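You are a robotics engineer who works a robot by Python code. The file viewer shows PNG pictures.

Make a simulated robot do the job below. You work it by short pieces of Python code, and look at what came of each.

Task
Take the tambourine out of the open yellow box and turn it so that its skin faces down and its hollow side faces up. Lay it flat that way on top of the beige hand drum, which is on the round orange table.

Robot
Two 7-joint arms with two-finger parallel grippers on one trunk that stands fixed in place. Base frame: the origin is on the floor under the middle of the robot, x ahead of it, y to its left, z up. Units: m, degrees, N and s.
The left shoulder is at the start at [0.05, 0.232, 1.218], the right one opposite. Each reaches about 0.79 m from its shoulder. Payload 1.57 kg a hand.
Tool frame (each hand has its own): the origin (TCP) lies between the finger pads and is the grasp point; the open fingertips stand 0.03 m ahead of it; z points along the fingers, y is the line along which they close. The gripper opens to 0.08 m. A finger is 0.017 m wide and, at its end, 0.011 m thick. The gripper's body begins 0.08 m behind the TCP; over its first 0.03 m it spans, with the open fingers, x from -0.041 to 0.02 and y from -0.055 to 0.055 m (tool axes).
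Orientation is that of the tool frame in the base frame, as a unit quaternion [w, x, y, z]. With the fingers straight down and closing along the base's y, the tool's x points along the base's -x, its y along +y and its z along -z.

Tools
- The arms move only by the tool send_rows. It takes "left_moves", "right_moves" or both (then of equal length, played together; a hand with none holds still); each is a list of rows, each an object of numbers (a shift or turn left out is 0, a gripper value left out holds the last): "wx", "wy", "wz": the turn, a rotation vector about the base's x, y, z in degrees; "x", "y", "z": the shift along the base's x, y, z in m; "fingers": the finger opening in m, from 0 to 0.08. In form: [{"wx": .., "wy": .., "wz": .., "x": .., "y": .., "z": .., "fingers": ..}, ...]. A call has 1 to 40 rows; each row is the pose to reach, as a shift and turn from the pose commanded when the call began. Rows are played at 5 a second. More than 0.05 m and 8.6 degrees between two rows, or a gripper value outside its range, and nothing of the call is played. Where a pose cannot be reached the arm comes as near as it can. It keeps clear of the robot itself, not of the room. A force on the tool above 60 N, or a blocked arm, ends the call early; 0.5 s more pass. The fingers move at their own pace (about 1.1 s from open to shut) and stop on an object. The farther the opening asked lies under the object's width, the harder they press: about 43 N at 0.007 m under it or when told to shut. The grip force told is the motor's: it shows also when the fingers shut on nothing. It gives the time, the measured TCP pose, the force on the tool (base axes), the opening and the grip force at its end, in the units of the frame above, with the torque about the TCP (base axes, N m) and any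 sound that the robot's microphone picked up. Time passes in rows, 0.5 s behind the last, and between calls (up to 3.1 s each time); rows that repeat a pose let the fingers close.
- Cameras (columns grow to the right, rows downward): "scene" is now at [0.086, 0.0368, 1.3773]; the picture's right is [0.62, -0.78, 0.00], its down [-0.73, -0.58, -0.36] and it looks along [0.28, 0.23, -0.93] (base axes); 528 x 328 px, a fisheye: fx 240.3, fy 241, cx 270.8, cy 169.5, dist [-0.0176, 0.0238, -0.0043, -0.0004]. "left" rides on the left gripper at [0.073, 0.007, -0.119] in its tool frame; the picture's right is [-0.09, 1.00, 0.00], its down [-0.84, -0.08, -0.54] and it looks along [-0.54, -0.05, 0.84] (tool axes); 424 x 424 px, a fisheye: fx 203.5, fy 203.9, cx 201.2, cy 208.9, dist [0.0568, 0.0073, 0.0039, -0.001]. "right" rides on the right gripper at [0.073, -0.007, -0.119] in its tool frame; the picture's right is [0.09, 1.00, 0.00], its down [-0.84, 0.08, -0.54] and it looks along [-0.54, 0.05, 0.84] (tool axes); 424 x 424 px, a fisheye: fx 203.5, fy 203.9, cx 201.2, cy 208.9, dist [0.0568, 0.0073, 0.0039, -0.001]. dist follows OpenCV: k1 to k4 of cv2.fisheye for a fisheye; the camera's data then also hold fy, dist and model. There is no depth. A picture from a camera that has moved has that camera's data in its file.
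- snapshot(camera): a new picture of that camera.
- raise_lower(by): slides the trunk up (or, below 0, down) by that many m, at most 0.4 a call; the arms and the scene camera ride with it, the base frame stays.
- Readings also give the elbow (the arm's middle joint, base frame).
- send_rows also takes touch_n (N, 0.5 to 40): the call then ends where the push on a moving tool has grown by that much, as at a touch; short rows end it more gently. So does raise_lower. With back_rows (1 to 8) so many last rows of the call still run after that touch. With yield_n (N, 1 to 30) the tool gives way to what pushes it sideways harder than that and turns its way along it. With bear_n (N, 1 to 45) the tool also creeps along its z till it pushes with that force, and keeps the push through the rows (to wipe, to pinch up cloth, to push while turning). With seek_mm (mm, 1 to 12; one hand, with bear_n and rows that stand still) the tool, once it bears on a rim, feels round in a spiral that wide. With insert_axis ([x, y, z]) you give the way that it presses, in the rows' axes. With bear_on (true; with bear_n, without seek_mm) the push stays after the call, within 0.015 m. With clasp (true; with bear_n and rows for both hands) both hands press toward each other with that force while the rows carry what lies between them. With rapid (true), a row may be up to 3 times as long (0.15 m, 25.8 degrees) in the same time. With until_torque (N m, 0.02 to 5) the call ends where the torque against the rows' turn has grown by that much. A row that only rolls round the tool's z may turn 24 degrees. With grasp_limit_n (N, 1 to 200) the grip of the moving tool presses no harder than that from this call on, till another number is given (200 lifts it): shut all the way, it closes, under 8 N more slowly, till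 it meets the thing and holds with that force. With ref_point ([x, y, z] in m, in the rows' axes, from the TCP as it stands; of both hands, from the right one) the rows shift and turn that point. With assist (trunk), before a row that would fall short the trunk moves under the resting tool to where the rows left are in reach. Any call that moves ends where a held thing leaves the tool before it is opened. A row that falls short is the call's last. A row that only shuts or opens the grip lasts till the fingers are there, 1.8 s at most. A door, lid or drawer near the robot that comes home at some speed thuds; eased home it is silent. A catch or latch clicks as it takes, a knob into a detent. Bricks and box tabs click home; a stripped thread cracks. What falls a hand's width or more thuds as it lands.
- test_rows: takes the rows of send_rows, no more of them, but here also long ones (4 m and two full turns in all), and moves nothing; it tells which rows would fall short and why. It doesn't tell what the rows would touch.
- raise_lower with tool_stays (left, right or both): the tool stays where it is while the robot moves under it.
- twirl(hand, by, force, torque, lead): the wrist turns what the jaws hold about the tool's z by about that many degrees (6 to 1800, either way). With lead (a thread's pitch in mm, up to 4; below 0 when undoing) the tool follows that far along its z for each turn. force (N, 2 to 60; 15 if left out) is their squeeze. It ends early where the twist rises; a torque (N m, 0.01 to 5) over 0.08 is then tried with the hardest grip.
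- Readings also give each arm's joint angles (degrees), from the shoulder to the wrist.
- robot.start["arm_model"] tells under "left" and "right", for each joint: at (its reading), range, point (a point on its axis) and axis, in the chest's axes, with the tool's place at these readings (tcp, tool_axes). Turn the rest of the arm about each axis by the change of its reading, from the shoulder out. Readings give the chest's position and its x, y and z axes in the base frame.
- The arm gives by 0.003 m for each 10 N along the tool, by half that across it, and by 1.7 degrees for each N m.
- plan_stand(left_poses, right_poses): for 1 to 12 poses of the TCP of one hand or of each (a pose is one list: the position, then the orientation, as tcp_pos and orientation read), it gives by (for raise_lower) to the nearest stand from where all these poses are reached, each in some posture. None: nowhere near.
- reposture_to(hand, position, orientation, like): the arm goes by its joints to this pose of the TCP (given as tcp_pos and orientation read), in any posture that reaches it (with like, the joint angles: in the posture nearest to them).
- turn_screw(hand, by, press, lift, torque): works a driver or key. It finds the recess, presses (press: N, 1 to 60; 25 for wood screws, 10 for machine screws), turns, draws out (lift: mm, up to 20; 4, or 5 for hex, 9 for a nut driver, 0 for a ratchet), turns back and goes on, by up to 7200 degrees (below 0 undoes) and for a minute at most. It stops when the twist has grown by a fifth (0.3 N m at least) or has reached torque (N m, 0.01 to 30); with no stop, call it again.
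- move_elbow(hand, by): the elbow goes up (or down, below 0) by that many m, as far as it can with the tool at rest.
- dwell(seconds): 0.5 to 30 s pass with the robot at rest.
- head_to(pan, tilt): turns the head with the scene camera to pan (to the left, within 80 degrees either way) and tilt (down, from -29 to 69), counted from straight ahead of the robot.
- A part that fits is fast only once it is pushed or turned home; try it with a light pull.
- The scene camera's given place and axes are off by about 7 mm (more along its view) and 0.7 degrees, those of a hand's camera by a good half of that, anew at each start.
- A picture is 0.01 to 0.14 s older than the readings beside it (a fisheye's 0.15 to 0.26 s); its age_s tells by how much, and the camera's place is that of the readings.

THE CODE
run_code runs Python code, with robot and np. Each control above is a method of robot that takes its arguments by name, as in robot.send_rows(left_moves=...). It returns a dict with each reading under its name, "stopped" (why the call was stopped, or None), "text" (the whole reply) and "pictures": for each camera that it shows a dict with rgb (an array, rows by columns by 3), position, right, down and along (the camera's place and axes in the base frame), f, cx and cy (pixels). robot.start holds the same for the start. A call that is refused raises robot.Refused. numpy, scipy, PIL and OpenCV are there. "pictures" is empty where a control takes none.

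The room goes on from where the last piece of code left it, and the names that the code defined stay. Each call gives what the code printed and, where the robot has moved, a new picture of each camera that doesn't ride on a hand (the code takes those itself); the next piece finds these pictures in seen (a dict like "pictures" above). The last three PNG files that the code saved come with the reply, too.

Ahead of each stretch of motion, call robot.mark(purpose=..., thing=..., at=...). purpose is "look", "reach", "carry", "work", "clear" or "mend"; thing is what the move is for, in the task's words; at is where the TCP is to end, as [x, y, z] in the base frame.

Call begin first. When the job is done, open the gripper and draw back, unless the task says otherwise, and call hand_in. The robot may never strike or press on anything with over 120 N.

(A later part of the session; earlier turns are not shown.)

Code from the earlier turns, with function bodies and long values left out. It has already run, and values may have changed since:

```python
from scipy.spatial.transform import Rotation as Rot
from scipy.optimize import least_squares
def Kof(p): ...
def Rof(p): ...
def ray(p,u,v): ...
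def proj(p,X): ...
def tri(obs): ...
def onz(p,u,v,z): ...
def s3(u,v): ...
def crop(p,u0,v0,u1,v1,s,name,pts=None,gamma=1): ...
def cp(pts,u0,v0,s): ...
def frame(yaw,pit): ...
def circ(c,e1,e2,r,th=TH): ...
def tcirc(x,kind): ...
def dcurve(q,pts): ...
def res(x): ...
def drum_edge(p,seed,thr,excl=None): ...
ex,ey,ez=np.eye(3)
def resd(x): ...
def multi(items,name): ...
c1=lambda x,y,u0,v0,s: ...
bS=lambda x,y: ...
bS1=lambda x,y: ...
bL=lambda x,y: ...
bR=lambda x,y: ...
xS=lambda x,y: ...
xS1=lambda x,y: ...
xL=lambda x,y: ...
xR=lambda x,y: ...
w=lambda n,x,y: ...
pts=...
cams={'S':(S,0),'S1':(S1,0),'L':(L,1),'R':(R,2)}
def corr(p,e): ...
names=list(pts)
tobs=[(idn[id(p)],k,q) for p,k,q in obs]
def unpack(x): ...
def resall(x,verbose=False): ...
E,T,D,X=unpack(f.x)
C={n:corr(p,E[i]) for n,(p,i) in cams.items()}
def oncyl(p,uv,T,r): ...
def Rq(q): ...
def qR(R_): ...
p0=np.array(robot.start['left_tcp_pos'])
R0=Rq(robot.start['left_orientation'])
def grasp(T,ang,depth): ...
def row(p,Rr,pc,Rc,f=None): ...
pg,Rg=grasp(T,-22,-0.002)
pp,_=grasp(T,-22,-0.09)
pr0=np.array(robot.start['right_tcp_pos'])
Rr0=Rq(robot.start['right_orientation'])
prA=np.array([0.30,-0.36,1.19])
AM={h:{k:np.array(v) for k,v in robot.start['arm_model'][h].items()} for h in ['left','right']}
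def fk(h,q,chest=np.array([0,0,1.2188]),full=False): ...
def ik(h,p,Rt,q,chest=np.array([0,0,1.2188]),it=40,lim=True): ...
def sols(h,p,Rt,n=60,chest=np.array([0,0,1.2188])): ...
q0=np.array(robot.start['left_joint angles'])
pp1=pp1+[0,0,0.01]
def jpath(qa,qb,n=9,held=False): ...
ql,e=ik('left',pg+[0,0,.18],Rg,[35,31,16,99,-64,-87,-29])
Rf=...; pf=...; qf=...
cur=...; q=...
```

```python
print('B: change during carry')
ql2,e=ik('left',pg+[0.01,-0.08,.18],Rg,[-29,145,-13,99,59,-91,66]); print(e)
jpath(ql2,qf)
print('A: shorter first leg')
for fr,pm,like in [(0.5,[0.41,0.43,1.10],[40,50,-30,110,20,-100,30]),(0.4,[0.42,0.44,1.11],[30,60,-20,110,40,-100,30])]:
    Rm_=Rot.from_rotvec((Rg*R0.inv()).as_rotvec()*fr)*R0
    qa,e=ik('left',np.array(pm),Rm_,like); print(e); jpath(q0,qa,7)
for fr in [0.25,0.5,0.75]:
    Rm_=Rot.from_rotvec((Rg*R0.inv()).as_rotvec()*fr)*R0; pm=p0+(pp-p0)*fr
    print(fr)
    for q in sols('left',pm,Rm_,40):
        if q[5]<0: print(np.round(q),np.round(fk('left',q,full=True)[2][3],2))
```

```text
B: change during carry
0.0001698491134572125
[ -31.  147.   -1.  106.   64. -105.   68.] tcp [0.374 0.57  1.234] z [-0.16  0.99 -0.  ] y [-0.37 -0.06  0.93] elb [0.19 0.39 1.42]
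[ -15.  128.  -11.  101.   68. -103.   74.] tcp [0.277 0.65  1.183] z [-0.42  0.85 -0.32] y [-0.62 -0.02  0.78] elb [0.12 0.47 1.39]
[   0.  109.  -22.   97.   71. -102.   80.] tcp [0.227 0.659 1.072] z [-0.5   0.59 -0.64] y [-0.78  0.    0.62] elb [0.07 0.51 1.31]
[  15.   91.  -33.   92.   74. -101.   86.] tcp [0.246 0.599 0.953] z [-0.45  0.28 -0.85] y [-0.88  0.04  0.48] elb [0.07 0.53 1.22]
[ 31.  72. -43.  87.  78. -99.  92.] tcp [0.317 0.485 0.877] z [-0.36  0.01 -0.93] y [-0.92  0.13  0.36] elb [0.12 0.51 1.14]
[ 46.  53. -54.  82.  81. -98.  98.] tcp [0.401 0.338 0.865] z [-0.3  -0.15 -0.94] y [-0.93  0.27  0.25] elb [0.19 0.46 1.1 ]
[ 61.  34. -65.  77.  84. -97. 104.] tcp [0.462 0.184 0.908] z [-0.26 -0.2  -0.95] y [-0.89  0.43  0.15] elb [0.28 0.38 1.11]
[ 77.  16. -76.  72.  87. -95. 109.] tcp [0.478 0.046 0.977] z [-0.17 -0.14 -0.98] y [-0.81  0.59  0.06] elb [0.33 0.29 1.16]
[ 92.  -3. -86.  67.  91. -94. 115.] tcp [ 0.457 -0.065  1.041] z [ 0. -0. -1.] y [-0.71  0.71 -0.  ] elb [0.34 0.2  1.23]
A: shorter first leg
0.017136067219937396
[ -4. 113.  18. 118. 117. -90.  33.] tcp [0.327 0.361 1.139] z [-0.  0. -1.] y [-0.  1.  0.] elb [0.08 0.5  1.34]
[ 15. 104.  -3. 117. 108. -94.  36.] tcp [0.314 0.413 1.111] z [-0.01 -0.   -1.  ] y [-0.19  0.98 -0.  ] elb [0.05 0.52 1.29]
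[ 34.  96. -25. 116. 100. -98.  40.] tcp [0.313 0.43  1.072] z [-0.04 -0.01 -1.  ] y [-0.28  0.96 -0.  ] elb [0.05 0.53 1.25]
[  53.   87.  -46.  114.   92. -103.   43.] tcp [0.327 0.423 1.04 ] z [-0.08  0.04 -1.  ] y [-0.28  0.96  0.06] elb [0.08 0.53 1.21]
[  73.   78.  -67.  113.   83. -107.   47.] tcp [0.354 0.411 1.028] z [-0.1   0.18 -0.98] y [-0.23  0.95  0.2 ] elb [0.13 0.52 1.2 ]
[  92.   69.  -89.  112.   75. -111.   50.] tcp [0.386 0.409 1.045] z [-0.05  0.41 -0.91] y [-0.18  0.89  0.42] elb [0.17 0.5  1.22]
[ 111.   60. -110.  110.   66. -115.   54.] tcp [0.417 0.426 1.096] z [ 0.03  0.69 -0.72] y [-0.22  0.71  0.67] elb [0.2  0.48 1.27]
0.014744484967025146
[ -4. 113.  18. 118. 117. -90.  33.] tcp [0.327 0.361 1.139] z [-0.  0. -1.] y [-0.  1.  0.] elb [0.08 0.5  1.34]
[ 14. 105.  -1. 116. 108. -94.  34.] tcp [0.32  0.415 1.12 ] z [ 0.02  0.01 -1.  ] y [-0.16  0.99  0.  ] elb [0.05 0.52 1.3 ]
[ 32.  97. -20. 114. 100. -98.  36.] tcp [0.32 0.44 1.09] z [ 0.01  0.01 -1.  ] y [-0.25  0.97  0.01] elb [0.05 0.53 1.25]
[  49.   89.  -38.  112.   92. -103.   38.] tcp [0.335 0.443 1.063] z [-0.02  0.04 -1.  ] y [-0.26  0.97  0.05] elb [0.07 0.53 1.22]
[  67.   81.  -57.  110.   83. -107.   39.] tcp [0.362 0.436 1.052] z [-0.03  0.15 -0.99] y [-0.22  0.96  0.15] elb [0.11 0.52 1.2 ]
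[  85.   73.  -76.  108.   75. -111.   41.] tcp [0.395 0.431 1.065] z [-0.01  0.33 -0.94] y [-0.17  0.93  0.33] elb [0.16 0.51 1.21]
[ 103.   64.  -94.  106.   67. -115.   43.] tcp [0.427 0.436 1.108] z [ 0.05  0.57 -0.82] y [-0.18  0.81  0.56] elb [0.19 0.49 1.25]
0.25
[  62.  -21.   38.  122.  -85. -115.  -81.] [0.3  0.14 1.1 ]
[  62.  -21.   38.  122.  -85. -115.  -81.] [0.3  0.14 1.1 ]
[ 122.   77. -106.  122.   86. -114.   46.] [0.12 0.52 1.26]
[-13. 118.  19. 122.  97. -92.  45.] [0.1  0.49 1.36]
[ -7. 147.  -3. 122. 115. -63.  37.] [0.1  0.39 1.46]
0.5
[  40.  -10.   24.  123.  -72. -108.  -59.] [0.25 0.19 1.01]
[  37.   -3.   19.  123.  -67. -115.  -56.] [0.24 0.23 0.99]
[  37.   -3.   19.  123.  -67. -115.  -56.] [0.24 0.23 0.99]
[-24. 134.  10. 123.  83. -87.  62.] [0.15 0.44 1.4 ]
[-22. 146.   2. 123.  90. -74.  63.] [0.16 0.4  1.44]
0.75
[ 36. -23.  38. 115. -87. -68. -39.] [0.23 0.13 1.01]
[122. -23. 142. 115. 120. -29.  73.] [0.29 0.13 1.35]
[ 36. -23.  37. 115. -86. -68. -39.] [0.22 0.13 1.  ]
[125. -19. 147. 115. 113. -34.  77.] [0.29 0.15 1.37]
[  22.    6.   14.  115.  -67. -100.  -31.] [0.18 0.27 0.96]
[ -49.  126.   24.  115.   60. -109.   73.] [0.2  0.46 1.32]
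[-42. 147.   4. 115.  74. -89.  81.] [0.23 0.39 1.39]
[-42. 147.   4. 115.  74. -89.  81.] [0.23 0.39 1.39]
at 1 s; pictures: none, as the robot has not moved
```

```python
Rd=Rq([0,0,1,0])
for pm,psi_m,fr in [([0.40,0.36,1.20],10,0),([0.42,0.33,1.18],20,0),([0.42,0.40,1.22],15,0.3),([0.44,0.28,1.16],20,0)]:
    Ra=Rot.from_euler('z',psi_m,degrees=True)*Rd
    Rm_=Rot.from_rotvec((Rg*Ra.inv()).as_rotvec()*fr)*Ra
    q=np.array([-29,145,-13,99,59,-91,66.]); a0=pg+[0,0,.18]
    for s in np.linspace(0,1,15): q,e=ik('left',a0+(pm-a0)*s,Rot.from_rotvec((Rm_*Rg.inv()).as_rotvec()*s)*Rg,q)
    way=[(pp,Rg),(pg,Rg),(a0,Rg),(np.array(pm),Rm_)]
    print(pm,e,robot.test_rows(left_moves=[row(a,b,p0,R0) for a,b in way])['text']); jpath(q,qf,7)
for d in [[0,0,-.015],[0,-.02,0],[.02,0,0],[-.02,0,0],[0,-.04,0],[0,0,-.04]]:
    way=[(pp+d,Rg),(pg+d,Rg),(a0+d,Rg)]
    print(d,robot.test_rows(left_moves=[row(a,b,p0,R0) for a,b in way])['text'])
```

```text
[0.4, 0.36, 1.2] 3.5490649884186245e-06 every row is in reach
[-18. 131.  25.  96. 129. -88.  31.] tcp [0.4  0.36 1.2 ] z [-0. -0. -1.] y [-0.17  0.98 -0.  ] elb [0.13 0.45 1.41]
[  1. 109.   7.  91. 123. -89.  45.] tcp [0.375 0.463 1.155] z [ 0.11 -0.24 -0.96] y [-0.64  0.72 -0.26] elb [0.07 0.51 1.32]
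[ 19.  87. -12.  86. 116. -90.  59.] tcp [0.384 0.457 1.057] z [ 0.13 -0.49 -0.86] y [-0.84  0.4  -0.36] elb [0.08 0.53 1.2 ]
[ 37.  64. -30.  81. 110. -91.  73.] tcp [0.432 0.347 0.986] z [ 0.   -0.67 -0.75] y [-0.91  0.31 -0.28] elb [0.15 0.49 1.12]
[ 56.  42. -49.  77. 103. -92.  87.] tcp [0.472 0.185 0.977] z [-0.2  -0.64 -0.74] y [-0.88  0.45 -0.15] elb [0.25 0.42 1.1 ]
[ 74.  19. -68.  72.  97. -93. 101.] tcp [0.473 0.035 1.007] z [-0.26 -0.39 -0.88] y [-0.78  0.63 -0.05] elb [0.32 0.31 1.15]
[ 92.  -3. -86.  67.  91. -94. 115.] tcp [ 0.457 -0.065  1.041] z [ 0. -0. -1.] y [-0.71  0.71 -0.  ] elb [0.34 0.2  1.23]
[0.42, 0.33, 1.18] 3.9341616535332344e-06 every row is in reach
[-25. 134.  31.  96. 129. -85.  45.] tcp [0.42 0.33 1.18] z [-0. -0. -1.] y [-0.34  0.94 -0.  ] elb [0.16 0.44 1.4 ]
[ -6. 111.  11.  91. 122. -86.  57.] tcp [0.391 0.457 1.153] z [ 0.13 -0.21 -0.97] y [-0.77  0.59 -0.23] elb [0.08 0.51 1.33]
[ 14.  88.  -8.  86. 116. -88.  69.] tcp [0.386 0.468 1.056] z [ 0.15 -0.46 -0.87] y [-0.92  0.25 -0.29] elb [0.07 0.53 1.21]
[ 34.  65. -28.  81. 110. -89.  80.] tcp [0.43  0.36  0.978] z [ 0.04 -0.66 -0.75] y [-0.96  0.17 -0.2 ] elb [0.14 0.5  1.12]
[ 53.  43. -47.  77. 103. -91.  92.] tcp [0.472 0.192 0.968] z [-0.18 -0.66 -0.73] y [-0.93  0.36 -0.1 ] elb [0.24 0.42 1.09]
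[ 73.  20. -67.  72.  97. -92. 104.] tcp [0.473 0.036 1.002] z [-0.26 -0.41 -0.87] y [-0.81  0.59 -0.03] elb [0.32 0.31 1.14]
[ 92.  -3. -86.  67.  91. -94. 115.] tcp [ 0.457 -0.065  1.041] z [ 0. -0. -1.] y [-0.71  0.71 -0.  ] elb [0.34 0.2  1.23]
[0.42, 0.4, 1.22] 1.1219679073966793e-06 every row is in reach
[-22. 144.  25.  94. 114. -93.  42.] tcp [0.42 0.4  1.22] z [-0.02  0.45 -0.89] y [-0.32  0.84  0.44] elb [0.16 0.4  1.44]
[ -3. 119.   6.  89. 110. -93.  55.] tcp [0.362 0.527 1.18 ] z [ 0.    0.16 -0.99] y [-0.8   0.6   0.09] elb [0.08 0.49 1.36]
[ 16.  95. -12.  85. 106. -93.  67.] tcp [0.351 0.533 1.061] z [ 0.04 -0.21 -0.98] y [-0.95  0.3  -0.1 ] elb [0.06 0.53 1.24]
[ 35.  70. -31.  80. 102. -93.  79.] tcp [0.407 0.419 0.965] z [-0.02 -0.49 -0.87] y [-0.97  0.21 -0.09] elb [0.13 0.51 1.14]
[ 54.  46. -49.  76.  98. -94.  91.] tcp [0.469 0.237 0.951] z [-0.18 -0.55 -0.82] y [-0.93  0.36 -0.04] elb [0.23 0.43 1.1 ]
[ 73.  21. -68.  72.  95. -94. 103.] tcp [0.482 0.06  0.994] z [-0.24 -0.35 -0.91] y [-0.82  0.57 -0.01] elb [0.32 0.32 1.14]
[ 92.  -3. -86.  67.  91. -94. 115.] tcp [ 0.457 -0.065  1.041] z [ 0. -0. -1.] y [-0.71  0.71 -0.  ] elb [0.34 0.2  1.23]
[0.44, 0.28, 1.16] 3.9707964219881095e-06 every row is in reach
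[-33. 139.  37.  95. 129. -81.  51.] tcp [0.44 0.28 1.16] z [-0. -0. -1.] y [-0.34  0.94 -0.  ] elb [0.19 0.41 1.4 ]
[-12. 116.  17.  90. 123. -83.  62.] tcp [0.413 0.444 1.16 ] z [ 0.15 -0.15 -0.98] y [-0.8   0.56 -0.21] elb [0.1  0.5  1.34]
[  9.  92.  -4.  86. 116. -85.  73.] tcp [0.39  0.483 1.066] z [ 0.19 -0.4  -0.89] y [-0.95  0.16 -0.28] elb [0.07 0.53 1.23]
[ 29.  68. -25.  81. 110. -87.  83.] tcp [0.427 0.384 0.975] z [ 0.09 -0.64 -0.77] y [-0.98  0.07 -0.17] elb [0.12 0.5  1.13]
[ 50.  44. -45.  76. 103. -90.  94.] tcp [0.472 0.208 0.96 ] z [-0.14 -0.68 -0.72] y [-0.96  0.28 -0.07] elb [0.23 0.43 1.09]
[ 71.  21. -66.  72.  97. -92. 105.] tcp [0.475 0.04  0.997] z [-0.26 -0.43 -0.86] y [-0.83  0.55 -0.02] elb [0.32 0.32 1.14]
[ 92.  -3. -86.  67.  91. -94. 115.] tcp [ 0.457 -0.065  1.041] z [ 0. -0. -1.] y [-0.71  0.71 -0.  ] elb [0.34 0.2  1.23]
[0, 0, -0.015] every row is in reach
[0, -0.02, 0] every row is in reach
[0.02, 0, 0] every row is in reach
[-0.02, 0, 0] every row is in reach
[0, -0.04, 0] every row is in reach
[0, 0, -0.04] left hand would fall short: row 1, 2 (row 1: joint 1, 2 at its end (1 is at the shoulder); short by 0.015 m and 6.0 degrees; another posture of the arm reaches the last pose; with assist the robot looks for a place from which the rows are in reach)
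at 1 s; pictures: scene
```

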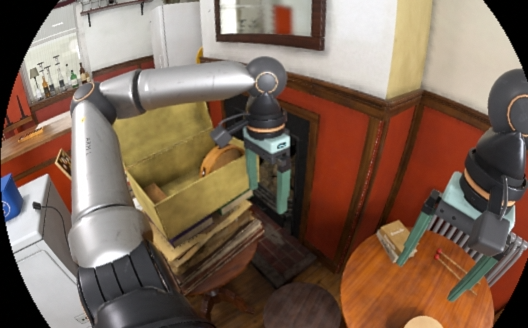

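```python
from scipy.optimize import minimize
G=dict(zip(names,X)); wall_p=G['boxft']; wall_e=(G['boxft']-G['boxnt']); wall_e[2]=0; wall_e/=np.linalg.norm(wall_e); wall_n=np.cross(ez,wall_e); print(np.degrees(np.arctan2(wall_e[1],wall_e[0])))
def cost(qm,q2max):
    Ps=[];Rs=[];cl=1
    for s in np.linspace(0,1,9):
        p,Rt=fk('left',q0+(qm-q0)*s); Ps.append(p);Rs.append(Rt)
        for sy in(-1,1): cl=min(cl,-(p+Rt@[0,sy*.055,.03]-wall_p)@wall_n)
    Ps.append(pp);Rs.append(Rg.as_matrix())
    Ln=np.linalg.norm(np.diff(Ps,axis=0),axis=1).sum()
    An=sum(np.arccos(np.clip((np.trace(Rs[i].T@Rs[i+1])-1)/2,-1,1)) for i in range(9))
    return Ln+0.15*An+100*max(0,0.06-cl)**2+1e-3*max(0,qm[1]-q2max)**2+1e-3*max(0,-qm[5]-108)**2+1e-3*max(0,qm[0]-35)**2
cand={}
for q2max in [60,45]:
    o=minimize(cost,[10,55,10,115,10,-105,5],args=(q2max,),method='L-BFGS-B',options=dict(eps=1e-2,maxiter=80)); print(q2max,o.fun); jpath(q0,o.x,6); cand[q2max]=o.x
    q=o.x.copy(); p,Rt=fk('left',q); cur=(p,Rot.from_matrix(Rt))
    for a,b in [(pp,Rg),(pg,Rg),(pg+[0,0,.18],Rg)]:
        for s in np.linspace(0,1,21)[1:]:
            q,e=ik('left',cur[0]+(a-cur[0])*s,Rot.from_rotvec((b*cur[1].inv()).as_rotvec()*s)*cur[1],q)
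            if round(s*20)%10==0: print('   ',np.round(q),round(e,3),np.round(fk('left',q,full=True)[2][3],2))
        cur=(a,b)
```

```text
8.84244131787994
60 0.5055893343273848
[ -4. 113.  18. 118. 117. -90.  33.] tcp [0.327 0.361 1.139] z [-0.  0. -1.] y [-0.  1.  0.] elb [0.08 0.5  1.34]
[ -3. 103.  16. 120.  96. -94.  29.] tcp [0.344 0.414 1.11 ] z [ 0.11  0.16 -0.98] y [0.04 0.99 0.16] elb [0.07 0.52 1.29]
[ -1.  92.  13. 122.  76. -98.  25.] tcp [0.361 0.456 1.086] z [ 0.21  0.31 -0.93] y [0.03 0.95 0.32] elb [0.07 0.53 1.23]
[   0.   82.   11.  123.   56. -102.   22.] tcp [0.374 0.487 1.069] z [ 0.29  0.45 -0.84] y [-0.01  0.88  0.47] elb [0.07 0.52 1.18]
[   2.   71.    8.  125.   36. -105.   18.] tcp [0.382 0.506 1.06 ] z [ 0.34  0.58 -0.74] y [-0.1   0.8   0.59] elb [0.07 0.51 1.13]
[   3.   61.    6.  127.   15. -109.   14.] tcp [0.383 0.513 1.056] z [ 0.34  0.7  -0.63] y [-0.21  0.71  0.67] elb [0.08 0.49 1.08]
    [  12.   48.   -8.  117.  -24. -115.    6.] 0.003 [0.11 0.45 1.03]
    [  18.   41.  -16.   97.  -51. -115.    9.] 0.0 [0.14 0.42 1.01]
    [  15.   45.  -11.   94.  -47. -110.   12.] 0.0 [0.12 0.44 1.02]
    [  12.   48.   -7.   90.  -43. -104.   14.] 0.0 [0.11 0.45 1.03]
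    [  19.   54.   -4.   98.  -40. -107.    2.] 0.0 [0.12 0.47 1.06]
    [  32.   58.   -6.   99.  -38. -109.  -11.] 0.0 [0.15 0.48 1.09]
45 0.5297967321342221
[ -4. 113.  18. 118. 117. -90.  33.] tcp [0.327 0.361 1.139] z [-0.  0. -1.] y [-0.  1.  0.] elb [0.08 0.5  1.34]
[ -2. 100.  16. 120.  93. -94.  26.] tcp [0.353 0.421 1.108] z [ 0.16  0.16 -0.97] y [0.07 0.98 0.18] elb [0.07 0.52 1.27]
[ -0.  86.  14. 121.  69. -98.  20.] tcp [0.377 0.466 1.084] z [ 0.29  0.32 -0.9 ] y [0.07 0.93 0.36] elb [0.07 0.53 1.2 ]
[   2.   73.   12.  123.   44. -101.   13.] tcp [0.393 0.497 1.068] z [ 0.38  0.48 -0.79] y [-0.    0.86  0.52] elb [0.07 0.51 1.14]
[   4.   59.   10.  125.   20. -105.    7.] tcp [0.398 0.514 1.059] z [ 0.4   0.62 -0.67] y [-0.12  0.76  0.64] elb [0.08 0.49 1.07]
[   6.   46.    7.  126.   -4. -109.    0.] tcp [0.389 0.516 1.055] z [ 0.35  0.75 -0.56] y [-0.25  0.65  0.72] elb [0.09 0.45 1.02]
    [  12.   48.  -10.  115.  -27. -115.    7.] 0.0 [0.11 0.45 1.03]
    [  18.   41.  -16.   97.  -51. -115.    9.] 0.0 [0.14 0.42 1.01]
    [  15.   45.  -11.   94.  -47. -110.   12.] 0.0 [0.12 0.44 1.02]
    [  12.   48.   -7.   90.  -43. -104.   14.] 0.0 [0.11 0.45 1.03]
    [  19.   54.   -4.   98.  -40. -107.    2.] 0.0 [0.12 0.47 1.06]
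    [  32.   58.   -6.   99.  -38. -109.  -11.] 0.0 [0.15 0.48 1.09]
at 1 s; pictures: none, as the robot has not moved
```

```python
def cost2(qm,q2max): return cost(qm,q2max)+1e-3*max(0,-qm[5]-99)**2
for q2max in [38,25]:
    o=minimize(cost2,[10,35,10,115,-20,-98,5],args=(q2max,),method='L-BFGS-B',options=dict(eps=1e-2,maxiter=80)); print(q2max,o.fun); jpath(q0,o.x,7); cand[q2max]=o.x
    q=o.x.copy(); p,Rt=fk('left',q); cur=(p,Rot.from_matrix(Rt))
    for a,b in [(grasp(T,-22,-0.075)[0],Rg),(pg,Rg),(pg+[0,0,.18],Rg)]:
        for s in np.linspace(0,1,21)[1:]:
            q,e=ik('left',cur[0]+(a-cur[0])*s,Rot.from_rotvec((b*cur[1].inv()).as_rotvec()*s)*cur[1],q)
            if round(s*20)%10==0: print('   ',np.round(q),round(e,3),np.round(fk('left',q,full=True)[2][3],2))
        cur=(a,b)
```

```text
38 0.5625027466927809
[ -4. 113.  18. 118. 117. -90.  33.] tcp [0.327 0.361 1.139] z [-0.  0. -1.] y [-0.  1.  0.] elb [0.08 0.5  1.34]
[ -3. 101.  16. 120.  94. -92.  27.] tcp [0.357 0.413 1.108] z [ 0.16  0.13 -0.98] y [0.07 0.99 0.15] elb [0.07 0.52 1.28]
[ -2.  88.  15. 121.  72. -94.  21.] tcp [0.383 0.455 1.084] z [ 0.31  0.27 -0.91] y [0.08 0.95 0.31] elb [0.07 0.53 1.22]
[ -1.  76.  13. 122.  50. -95.  15.] tcp [0.403 0.486 1.066] z [ 0.42  0.4  -0.81] y [0.03 0.89 0.46] elb [0.07 0.52 1.15]
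[  0.  64.  12. 124.  28. -97.   9.] tcp [0.413 0.507 1.056] z [ 0.48  0.54 -0.69] y [-0.06  0.8   0.59] elb [0.07 0.5  1.09]
[  1.  51.  10. 125.   6. -99.   3.] tcp [0.41  0.518 1.051] z [ 0.47  0.68 -0.57] y [-0.17  0.7   0.7 ] elb [0.07 0.46 1.04]
[   2.   39.    9.  127.  -16. -100.   -3.] tcp [0.394 0.519 1.05 ] z [ 0.39  0.8  -0.45] y [-0.29  0.57  0.77] elb [0.08 0.42 0.99]
    [   8.   40.   -3.  114.  -37. -106.    2.] 0.0 [0.1  0.42 1.  ]
    [  16.   40.  -11.   96.  -53. -111.    8.] 0.0 [0.13 0.42 1.  ]
    [  14.   43.   -7.   94.  -49. -106.   10.] 0.0 [0.12 0.43 1.01]
    [  12.   46.   -4.   90.  -46. -102.   12.] 0.0 [0.11 0.44 1.02]
    [  18.   51.   -2.   98.  -43. -105.   -1.] 0.0 [0.13 0.46 1.05]
    [  31.   55.   -3.   99.  -41. -107.  -13.] 0.0 [0.15 0.47 1.08]
25 0.5919751954318115
[ -4. 113.  18. 118. 117. -90.  33.] tcp [0.327 0.361 1.139] z [-0.  0. -1.] y [-0.  1.  0.] elb [0.08 0.5  1.34]
[ -2.  99.  17. 120.  93. -92.  25.] tcp [0.363 0.415 1.111] z [ 0.2   0.12 -0.97] y [0.09 0.99 0.14] elb [0.07 0.52 1.27]
[ -0.  84.  16. 121.  69. -93.  17.] tcp [0.394 0.457 1.089] z [ 0.38  0.25 -0.89] y [0.1  0.95 0.31] elb [0.07 0.53 1.2 ]
[  2.  70.  15. 122.  45. -95.   9.] tcp [0.416 0.489 1.074] z [ 0.5   0.39 -0.77] y [0.03 0.88 0.47] elb [0.07 0.51 1.12]
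[  4.  55.  14. 124.  21. -97.   1.] tcp [0.424 0.509 1.065] z [ 0.53  0.55 -0.65] y [-0.09  0.8   0.6 ] elb [0.08 0.48 1.06]
[  6.  41.  13. 125.  -3. -98.  -7.] tcp [0.416 0.519 1.058] z [ 0.48  0.69 -0.54] y [-0.21  0.69  0.7 ] elb [0.09 0.43 1.  ]
[   7.   26.   12.  126.  -27. -100.  -14.] tcp [0.391 0.515 1.053] z [ 0.35  0.82 -0.46] y [-0.32  0.56  0.76] elb [0.1  0.37 0.96]
    [  10.   29.    4.  114.  -47. -101.   -6.] 0.0 [0.11 0.38 0.97]
    [  14.   31.   -2.   96.  -62. -103.    3.] 0.0 [0.13 0.38 0.98]
    [ 13.  34.   2.  94. -59. -99.   5.] 0.0 [0.12 0.4  0.99]
    [ 12.  37.   5.  90. -56. -94.   6.] 0.0 [0.12 0.41 0.99]
    [ 19.  41.   7.  98. -53. -98.  -8.] 0.0 [0.14 0.43 1.02]
    [  31.   46.    5.   99.  -50. -100.  -20.] 0.0 [0.17 0.44 1.06]
at 1 s; pictures: none, as the robot has not moved
```

```python
qm=cand[38].copy(); pm,Rt=fk('left',qm); Rm_=Rot.from_matrix(Rt); pm=pm+[0,-0.008,0.012]
qm,e=ik('left',pm,Rm_,qm); print(qm,e)
robot.mark(purpose="reach",thing="tambourine",at=[float(v) for v in pg])
r=robot.reposture_to(hand='left',position=[float(v) for v in pm],orientation=qR(Rm_),like=[float(v) for v in qm])
print(r['text'])
L2=robot.snapshot(camera='left')['pictures']['left']; S2=robot.snapshot(camera='scene')['pictures']['scene']
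crop(corr(L2,E[1]),0,0,424,424,3,'a.png',[(tcirc(T,k)[::6],(0,0,255)) for k in ['fo','fi','bo']])
crop(S2,90,60,330,260,5,'b.png')
```

```text
[   4.8647   39.1346    7.331   127.8623  -16.1019 -103.2991   -4.6293] 2.7688803363943088e-06
time_s: 4.3
left_tcp_pos: [0.3939, 0.5117, 1.0613]
left_orientation: [0.25, -0.029, 0.851, 0.461]
left_ft_force: [-0.8, 0.2, 0.2]
left_wrist_torque: [-0.01, 0.02, 0.02]
left_finger_gap: 0.0802
left_grip_force: 0.1
left_joint angles: [26.7, 81.7, -36.9, 128.0, 16.4, -103.1, 40.8]
left_elbow: [0.0883, 0.522, 1.1731]
right_tcp_pos: [0.3453, 0.0384, 1.1927]
right_orientation: [0.0, 0.0, 1.0, 0.001]
right_ft_force: [-0.3, 0.5, -0.3]
right_wrist_torque: [-0.03, -0.03, -0.01]
right_finger_gap: 0.0801
right_grip_force: 0.1
right_joint angles: [111.3, 4.7, -77.6, 89.1, -68.4, 103.5, -90.7]
right_elbow: [0.321, -0.2382, 1.3252]
trunk travel left (down, up): [-0.386, 0.057]
chest position: [-0.0005, -0.0007, 1.2187]
chest axes: [[1.0, 0.0, 0.0003], [0.0, 1.0, 0.0], [-0.0003, 0.0, 1.0]]
head pan, tilt: [50.0, 35.0]
at 4 s; pictures: scene, a.png, b.png
```

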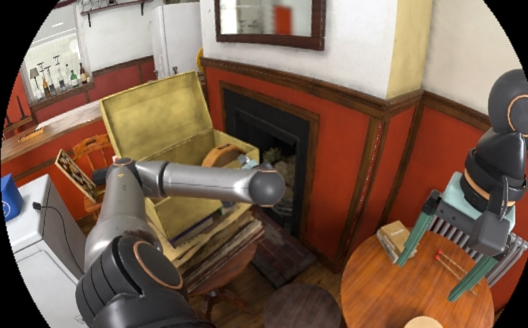

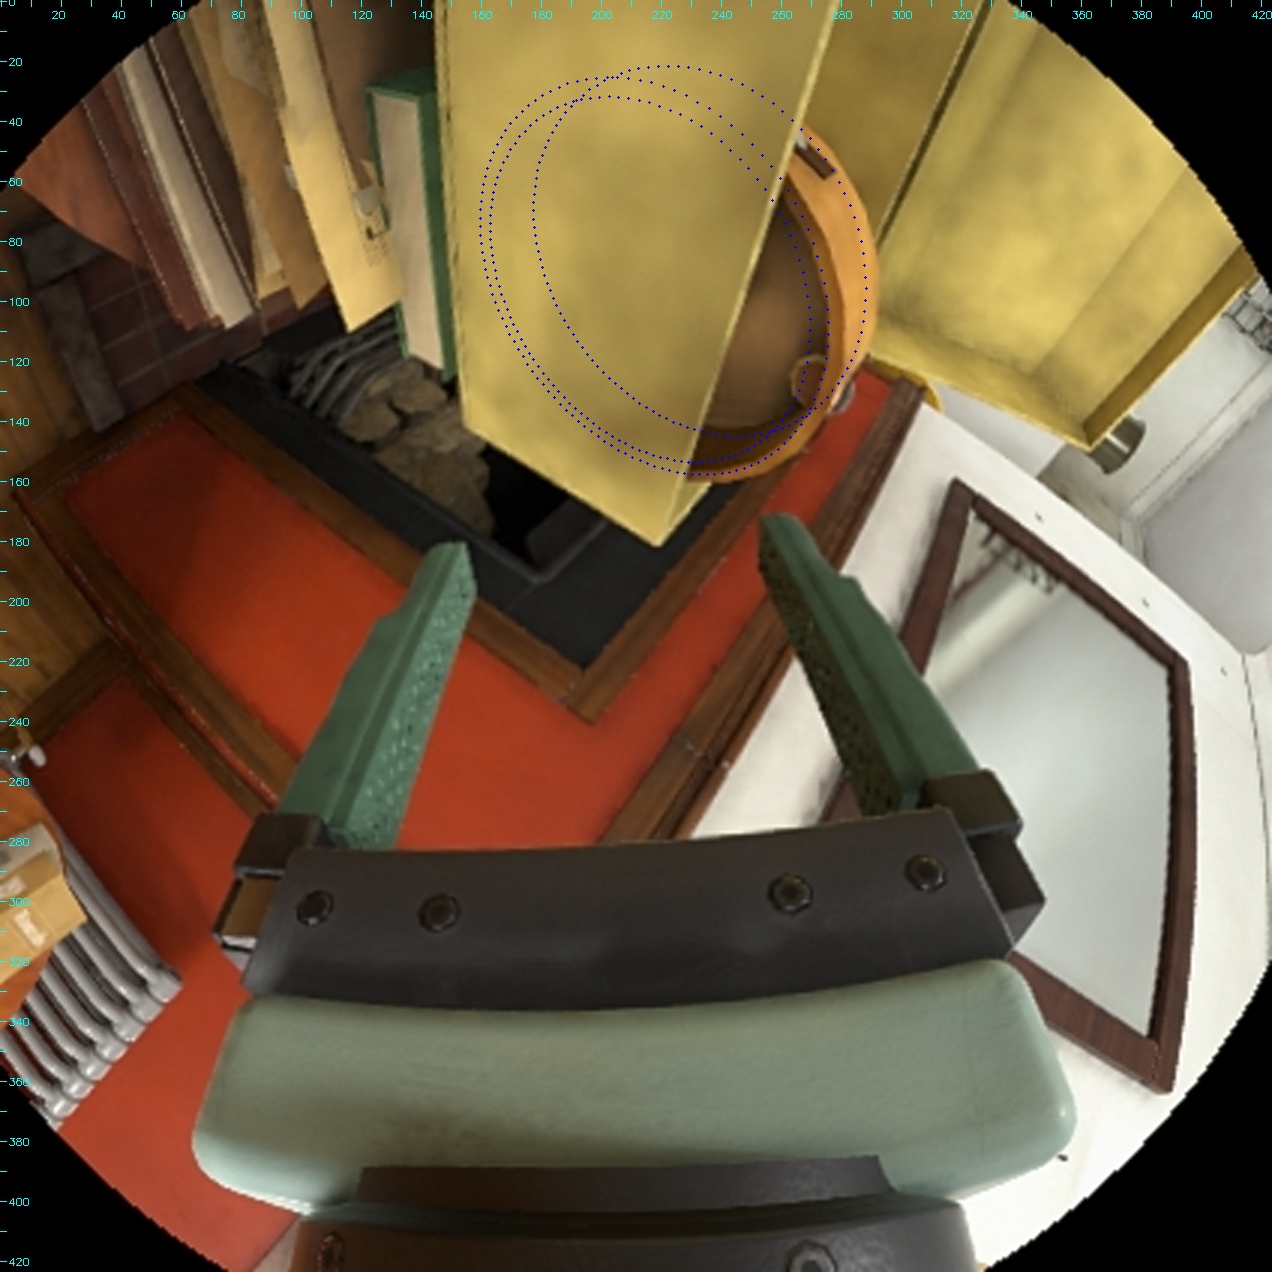

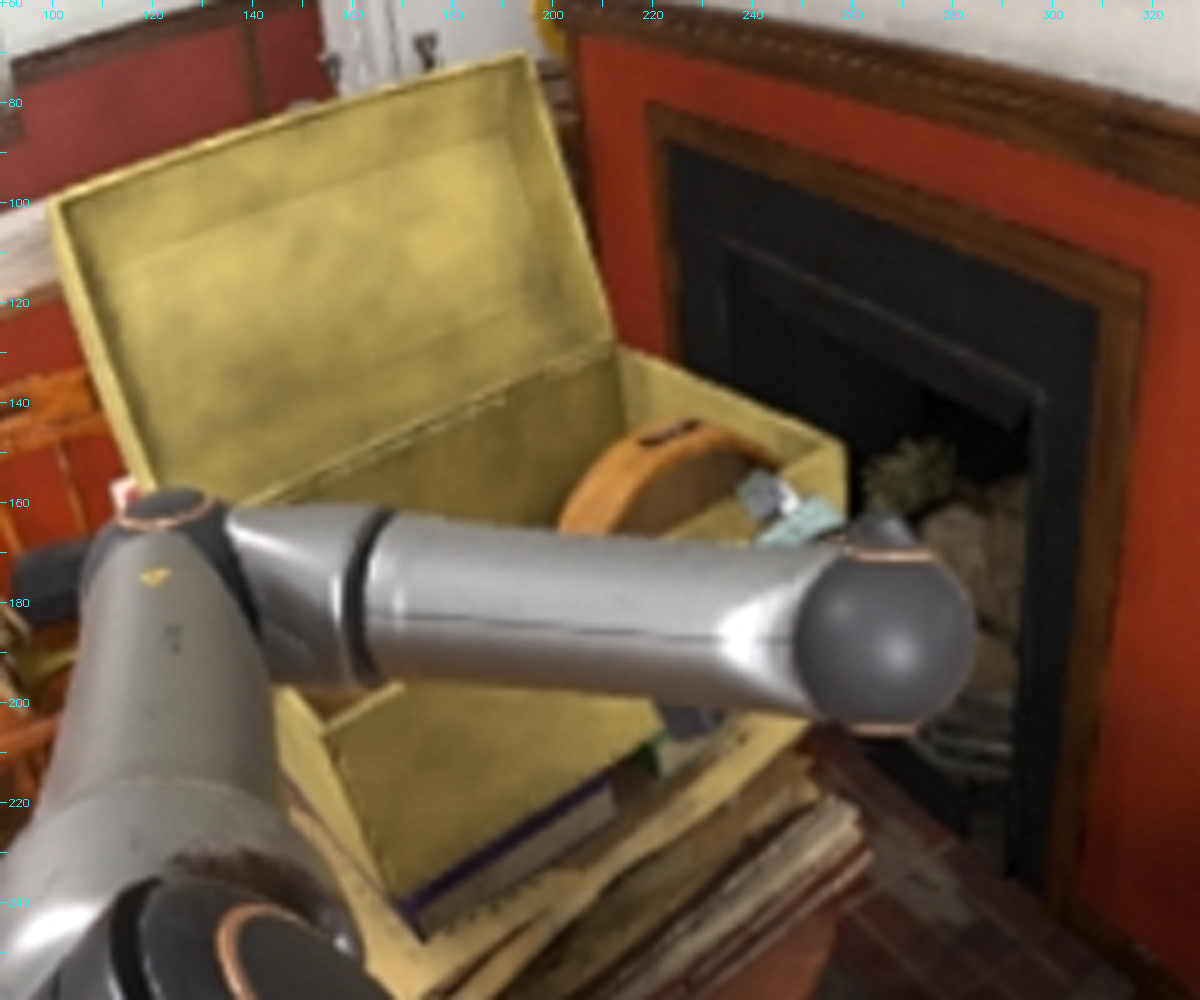

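```python
crop(L2,210,30,310,190,8,'a.png')
crop(S2,190,130,270,180,12,'b.png')
pc=np.array(r['left_tcp_pos']); Rc=Rq(r['left_orientation']); qc=np.array(r['left_joint angles'])
pp2=grasp(T,-22,-0.075)[0]
way=[(pp2,Rg),(pg,Rg),(pg+[0,0,.18],Rg)]
print(robot.test_rows(left_moves=[row(a,b,pc,Rc) for a,b in way])['text'])
```

```text
every row is in reach
at 4 s; pictures: scene, a.png, b.png
```

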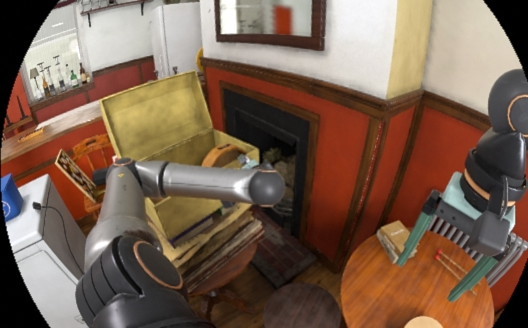

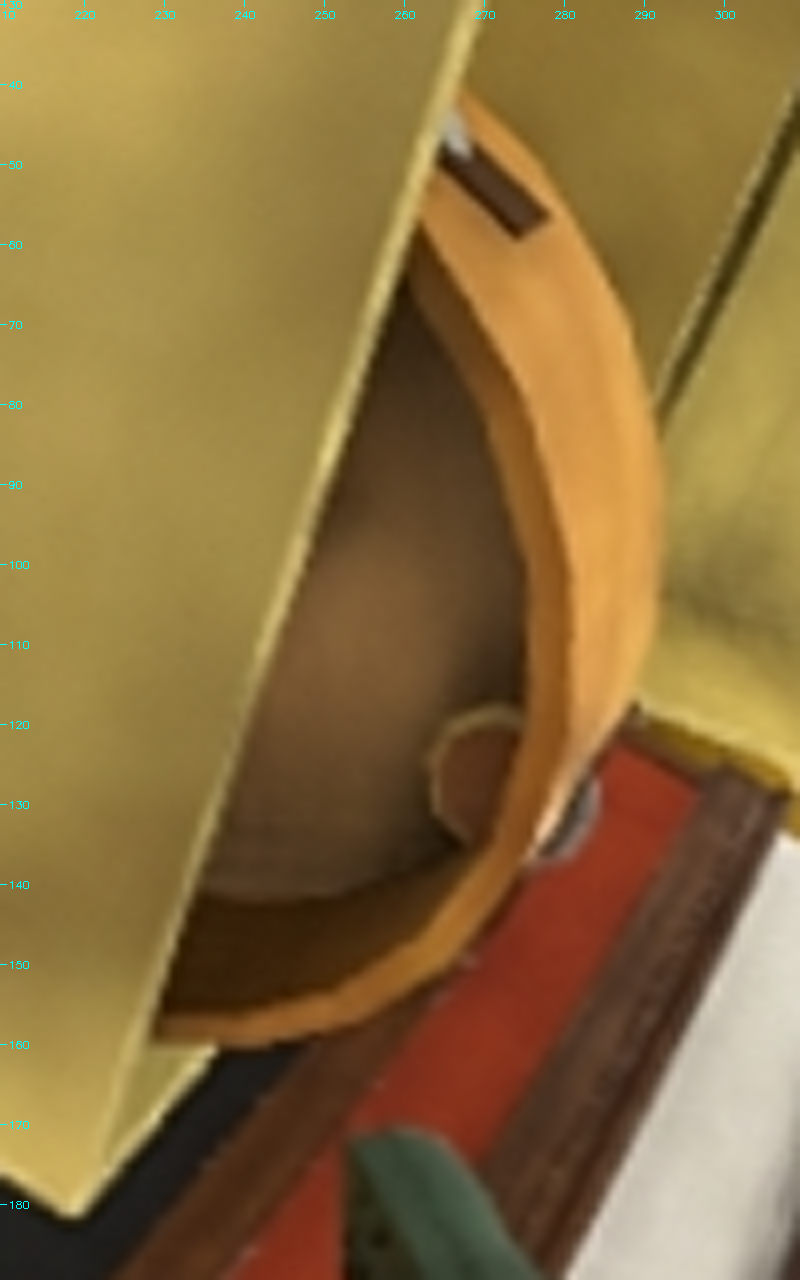

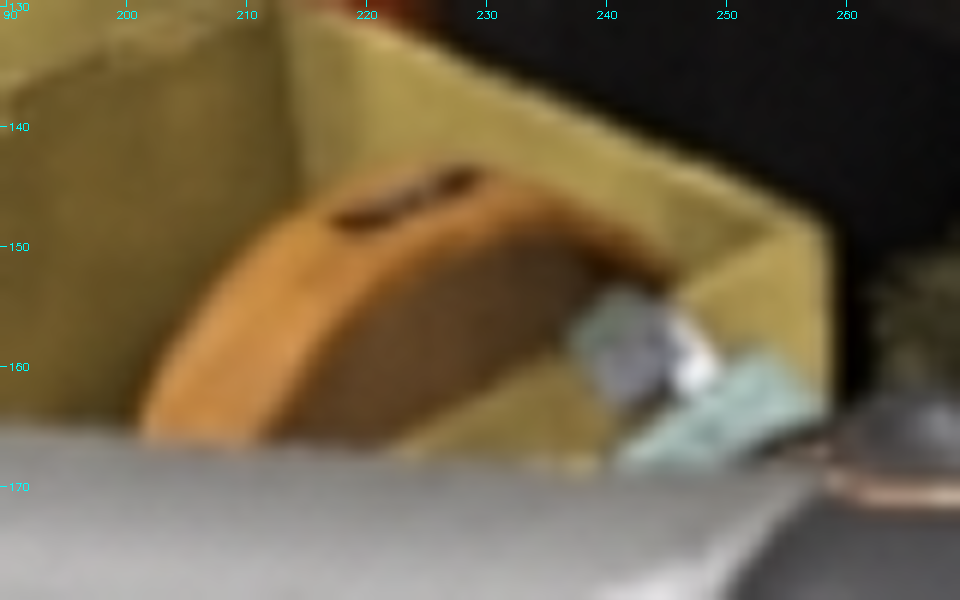

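```python
cams['L2']=(L2,1); cams['S2']=(S2,0)
z2=lambda q: cp(q,210,30,8)
tobs=[t for t in tobs if t[0]!='L2']
tobs=[(n,k,(q[:-1] if (n in('S','S1') and k=='fi') else q)) for n,k,q in tobs]
tobs+=[('L2','fo',z2([(428,230),(480,320),(523,400),(550,490),(570,570),(573,650),(568,735),(540,815),(500,905),(440,975),(350,1025),(260,1046),(170,1044)])),
('L2','fi',z2([(420,310),(480,405),(505,490),(525,570),(527,650),(522,735),(497,830),(465,890),(410,950),(335,992),(250,1013),(170,1013)])),
('L2','bo',z2([(470,95),(540,165),(590,245),(630,325),(655,410),(665,500),(660,600),(640,685)])),
('L2','bi',z2([(205,892),(280,902),(350,893),(420,868)]))]
pts['boxft']=pts['boxft'][:2]+[('L2',z2([(75,1220)])[0]),('S2',c1(833,226,190,130,12))]
pts['boxfb']=pts['boxfb'][:4]+[w('L2',462,427)]
pts['gr1']=pts['gr1'][:4]+[w('L2',366,88)]
pts['gr2']=pts['gr2'][:4]+[w('L2',402,356)]
pts['sl1']=[('L',c1(487,398,330,90,7)),('L2',z2([(520,241)])[0])]
pts['sl2']=[('L',c1(525,390,330,90,7)),('L2',z2([(551,214)])[0])]
pts['lid']=[('S2',c1(527,52,90,60,5)),w('L2',1090,450)]
pts['fp']=[('S2',c1(1147,272,90,60,5)),w('L2',593,724)]
pts['fp2']=[('S2',c1(1100,307,90,60,5)),w('L2',585,670)]
pts['mir']=[w('S1',647,123),w('L2',955,478)]
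pts['mir2']=[w('S1',971,151),w('L2',1171,1093)]
pts.pop('jin',None)
def runBA():
    global names,E,T,D,X,C,G
    names=list(pts)
    X0=np.array([tri([(corr(cams[n][0],E[cams[n][1]]),*uv) for n,uv in pts[k]])[0] for k in names])
    f=least_squares(resall,np.concatenate([E.ravel(),T,D,X0.ravel()]),x_scale=0.01,loss='soft_l1',max_nfev=40); E,T,D,X=unpack(f.x)
    resall(f.x,True); G=dict(zip(names,X)); C={n:corr(p,E[i]) for n,(p,i) in cams.items()}
    print(E,T,np.degrees(T[3:5]),D,np.std(f.fun),sep='\n'); print({k:v for k,v in G.items() if k[:2] in('bo','sl','li')})
runBA()
for q in [(487,398),(565,728),(500,892)]: print(q,oncyl(C['L'],c1(*q,330,90,7),T,T[5]))
crop(C['L2'],210,30,310,190,8,'a.png',[(tcirc(T,k)[::6],(0,0,255)) for k in ['fo','fi','bo','bi']])
```

```text
bk4 S [0.1507 1.026 ]
boxft S2 [-1.3803 -0.1433]
mir2 S1 [-54.598  -0.156]
L fo [ 2.1  1.1  0.1 -0.7 -0.3  0.3  0.3 -0.  -0.  -0.   0.2 -0.1]
L fi [ 1.8  0.3  0.  -0.5 -0.5  0.3  0.1  0.1 -0.1 -0.1  0.4]
L bo [-0.1 -0.8 -1.  -0.4  0.1  0.1  0.5  0.4  0.5]
S1 fi [ 0.1  0.2 -0.2 -0.1  0.1 -0.7]
S1 fo [ 0.7 -0.5 -1.3]
S1 bo [ 0.  -0.  -0.2 -0.3 -0.3]
S fi [ 0.  -0.2 -0.  -0.1 -0.2 -0.9]
S bo [-0.1  0.1  0.  -0.4 -0.8]
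L2 fo [ 0.3 -0.5 -0.  -0.4  0.1 -0.2  0.  -0.8 -0.1  0.4  0.2  0.2  0.2]
L2 fi [-0.4  0.5 -0.2  0.2 -0.3 -0.1  0.4  0.6  0.5  0.1 -0.1 -0.3]
L2 bo [-0.3  0.4  0.1  0.4  0.4  0.  -0.1 -0.1]
L2 bi [ 0.1  0.1 -0.4 -1. ]
[[ 0.0015 -0.0038 -0.0029  0.005  -0.0141 -0.0026]
 [-0.0044 -0.0012 -0.0052 -0.0005 -0.0034  0.0034]
 [ 0.0013  0.0005  0.0037 -0.0031 -0.001  -0.0084]]
[0.3937 0.6476 0.9792 0.1635 0.0138 0.0904 0.04   0.0063]
[9.3671 0.792 ]
[ 0.5142 -0.1238  0.7513  0.0827]
6.294009970713847
{'boxfb': array([0.5135, 0.648 , 0.8871]), 'boxft': array([0.5133, 0.649 , 1.0266]), 'boxnb': array([0.1253, 0.5892, 0.8845]), 'boxnt': array([0.1284, 0.5891, 1.0265]), 'sl1': array([0.3156, 0.6459, 1.0335]), 'sl2': array([0.3132, 0.6588, 1.0328]), 'lid': array([0.4574, 0.9858, 1.2631])}
(487, 398) (np.float64(-56.44346341610768), np.float64(0.016607833417933468))
(565, 728) (np.float64(-9.828175629645838), np.float64(0.018580279083890268))
(500, 892) (np.float64(20.76675298853879), np.float64(0.020165263574377888))
at 4 s; pictures: a.png
```

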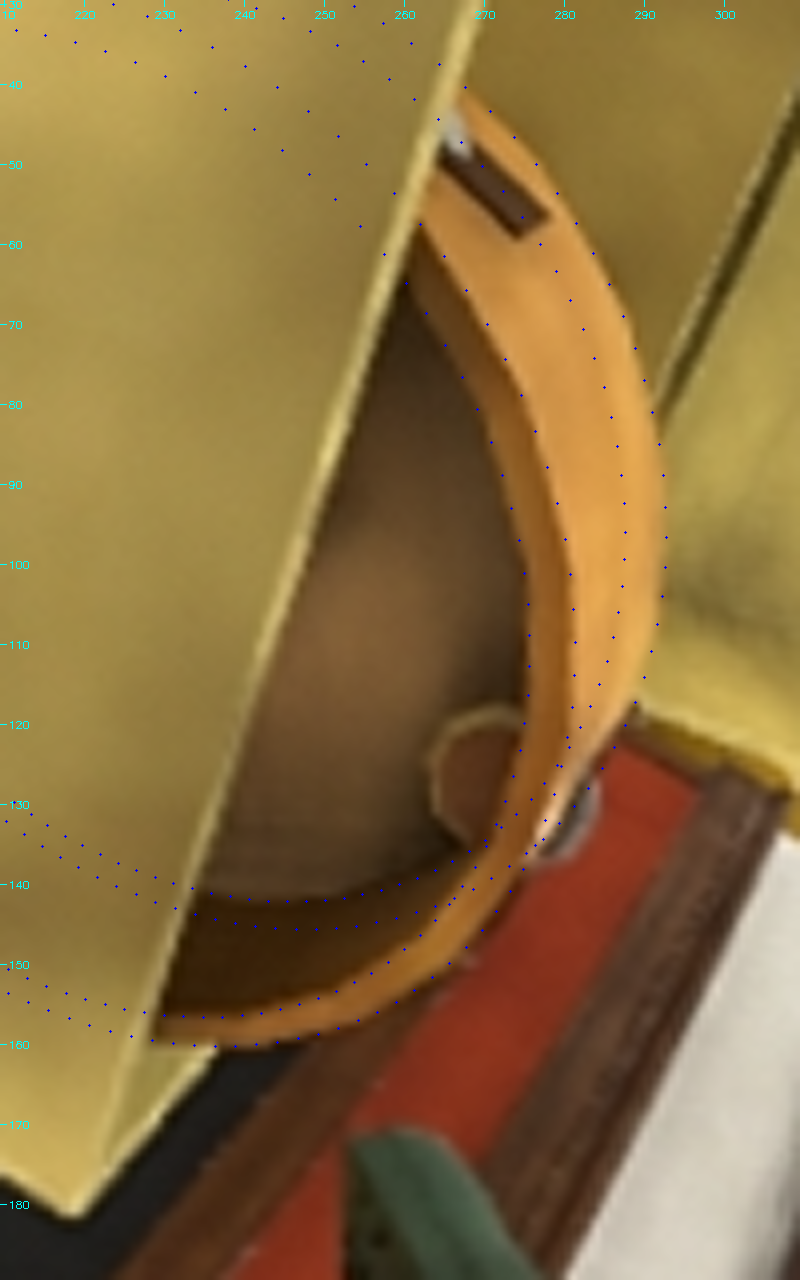

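```python
pts.pop('mir2'); runBA()
pg,Rg=grasp(T,-22,-0.002); pp2=grasp(T,-22,-0.07)[0]
def sim(q,cur,way,n=20,every=10,chest=np.array([0,0,1.2188])):
    for a,b in way:
        for i,s in enumerate(np.linspace(0,1,n+1)[1:]):
            q,e=ik('left',cur[0]+(a-cur[0])*s,Rot.from_rotvec((b*cur[1].inv()).as_rotvec()*s)*cur[1],q,chest)
            if (i+1)%every==0: print('   ',np.round(q),round(e,3),np.round(fk('left',q,chest,full=True)[2][3],2))
        cur=(a,b)
    return q
way=[(pp2,Rg),(pg,Rg),(pg+[0,0,.18],Rg)]
ql=sim(qc,(pc,Rc),way,20,5)
for s in [.2,.4,.6,.8,1]:
    p,Rt=fk('left',ql+(qf-ql)*s); way.append((p,Rot.from_matrix(Rt))); print(p,Rt[:,2])
rr=[row(pr0,Rr0,pr0,Rr0)]*2+[row(prA,Rr0,pr0,Rr0)]*(len(way)-2)
print(robot.test_rows(left_moves=[row(a,b,pc,Rc) for a,b in way],right_moves=rr)['text'])
```

```text
boxft S2 [-1.5479 -0.1277]
L fo [ 2.1  1.1  0.1 -0.7 -0.3  0.3  0.3 -0.  -0.  -0.   0.1 -0.1]
L fi [ 1.8  0.3  0.1 -0.4 -0.5  0.3  0.1  0.1 -0.2 -0.1  0.4]
L bo [-0.1 -0.7 -0.9 -0.3  0.1  0.2  0.5  0.4  0.5]
S1 fi [-0.   0.1 -0.3 -0.1  0.2 -0.5]
S1 fo [ 0.8 -0.4 -1.1]
S1 bo [-0.1 -0.1 -0.3 -0.3 -0.3]
S fi [-0.1 -0.3 -0.  -0.1 -0.1 -0.7]
S bo [-0.1  0.1  0.  -0.4 -0.7]
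L2 fo [ 0.4 -0.5 -0.  -0.4  0.1 -0.2  0.  -0.8 -0.1  0.4  0.2  0.2  0.2]
L2 fi [-0.4  0.5 -0.2  0.2 -0.3 -0.1  0.4  0.5  0.5  0.1 -0.1 -0.3]
L2 bo [-0.3  0.4  0.1  0.4  0.4  0.  -0.2 -0.2]
L2 bi [ 0.1  0.1 -0.4 -1. ]
[[ 0.0026 -0.0037 -0.0031  0.0052 -0.0154 -0.0026]
 [-0.0036 -0.0015 -0.0053 -0.0009 -0.0042  0.0025]
 [ 0.0014  0.0005  0.0035 -0.0033 -0.0009 -0.0087]]
[0.393  0.647  0.9798 0.1638 0.0124 0.0901 0.0398 0.0062]
[9.3855 0.7128]
[ 0.5142 -0.1237  0.7517  0.0827]
0.6213276729931593
{'boxfb': array([0.5131, 0.6479, 0.8875]), 'boxft': array([0.5126, 0.649 , 1.0269]), 'boxnb': array([0.1253, 0.589 , 0.8848]), 'boxnt': array([0.1285, 0.5888, 1.0268]), 'sl1': array([0.3152, 0.6454, 1.0339]), 'sl2': array([0.3128, 0.6583, 1.0332]), 'lid': array([0.4576, 0.9872, 1.2632])}
    [  29.   75.  -40.  123.    6. -113.   37.] 0.0 [0.11 0.51 1.15]
    [  30.   69.  -42.  116.   -4. -115.   33.] 0.03 [0.12 0.5  1.12]
    [  14.   47.  -14.  107.  -38. -115.    9.] 0.0 [0.12 0.44 1.03]
    [  17.   43.  -15.   97.  -49. -115.    9.] 0.0 [0.13 0.43 1.02]
    [  16.   45.  -13.   97.  -47. -113.   10.] 0.0 [0.13 0.44 1.02]
    [  15.   46.  -11.   95.  -46. -111.   11.] 0.0 [0.12 0.44 1.02]
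    [  13.   47.   -9.   94.  -44. -108.   12.] 0.0 [0.12 0.45 1.03]
    [  12.   49.   -7.   93.  -43. -106.   13.] 0.0 [0.11 0.45 1.03]
    [  15.   52.   -6.   97.  -41. -108.    7.] 0.0 [0.12 0.46 1.05]
    [  19.   54.   -5.   99.  -40. -110.    0.] 0.0 [0.13 0.47 1.06]
    [  25.   57.   -6.  101.  -39. -111.   -6.] 0.0 [0.14 0.48 1.08]
    [  33.   58.   -7.  101.  -38. -111.  -12.] 0.0 [0.15 0.48 1.1 ]
[0.503  0.5431 1.1222] [ 0.2316  0.8759 -0.4232]
[0.5895 0.3631 1.0553] [ 0.4457  0.5192 -0.7292]
[0.5939 0.1709 1.0348] [ 0.4104  0.1634 -0.8971]
[0.5356 0.023  1.0356] [ 0.2143 -0.0127 -0.9767]
[ 0.4568 -0.0651  1.041 ] [ 0. -0. -1.]
left hand would fall short: row 7, 8 (row 7: the arm would meet the robot's body; short by 0.072 m and 9.0 degrees; another posture of the arm reaches the last pose; with assist the robot looks for a place from which the rows are in reach)
at 4 s; pictures: scene
```

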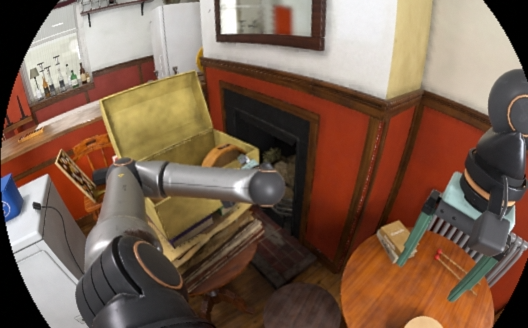

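```python
def ease(n): 
    t=np.arange(1,n+1)/n; return t*t*(3-2*t)
def seg(pa,Ra,pb,Rb,n): return [(pa+(pb-pa)*s,Rot.from_rotvec((Rb*Ra.inv()).as_rotvec()*s)*Ra) for s in ease(n)]
prA=np.array([0.38,-0.34,1.1926])
n=12
lr=[row(a,b,pc,Rc,0.022) for a,b in seg(pc,Rc,pp2,Rg,n)]
rr=[row(a,b,pr0,Rr0) for a,b in seg(pr0,Rr0,prA,Rr0,n)]
t=robot.test_rows(left_moves=lr,right_moves=rr)['text']; print(t)
if t.startswith('every'):
    robot.mark(purpose="reach",thing="tambourine",at=[float(v) for v in pg])
    r=robot.send_rows(left_moves=lr,right_moves=rr); print(r['text'])
    L3=robot.snapshot(camera='left')['pictures']['left']; R3=robot.snapshot(camera='right')['pictures']['right']
    print(pp2,qR(Rg))
    crop(corr(L3,E[1]),0,0,424,424,3,'a.png',[(tcirc(T,k)[::6],(0,0,255)) for k in ['fo','fi','bo']])
    crop(L3,140,40,280,250,6,'b.png')
    crop(R3,0,0,424,424,3,'c.png')
```

```text
every row is in reach
time_s: 9.4
left_tcp_pos: [0.3731, 0.5712, 1.06]
left_orientation: [0.077, -0.192, 0.68, 0.703]
left_ft_force: [-0.2, 0.1, 0.3]
left_wrist_torque: [0.0, 0.03, 0.03]
left_finger_gap: 0.0222
left_grip_force: 0.1
left_joint angles: [16.3, 15.6, 11.4, 97.6, -77.1, -89.8, -4.5]
left_elbow: [0.1487, 0.3166, 0.9502]
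right_tcp_pos: [0.3794, -0.3409, 1.1921]
right_orientation: [0.0, 0.0, 1.0, 0.002]
right_ft_force: [0.9, 0.3, -0.5]
right_wrist_torque: [-0.01, 0.02, 0.01]
right_finger_gap: 0.0801
right_grip_force: 0.1
right_joint angles: [119.5, 66.6, -90.3, 102.7, -71.5, 113.1, -140.0]
right_elbow: [0.1681, -0.4926, 1.2842]
left joints allow a turn about the tool's z of: [180.0, -170.0]
right joints allow a turn about the tool's z of: [310.0, -30.0]
trunk travel left (down, up): [-0.386, 0.057]
chest position: [-0.0003, -0.0007, 1.2188]
chest axes: [[1.0, 0.0, 0.0], [0.0, 1.0, 0.0], [0.0, 0.0, 1.0]]
head pan, tilt: [50.0, 35.0]
[0.3723 0.5727 1.0604] [0.07768262274373462, -0.1912574528912412, 0.6807500177844689, 0.7028267283788051]
at 9 s; pictures: scene, a.png, b.png, c.png
```

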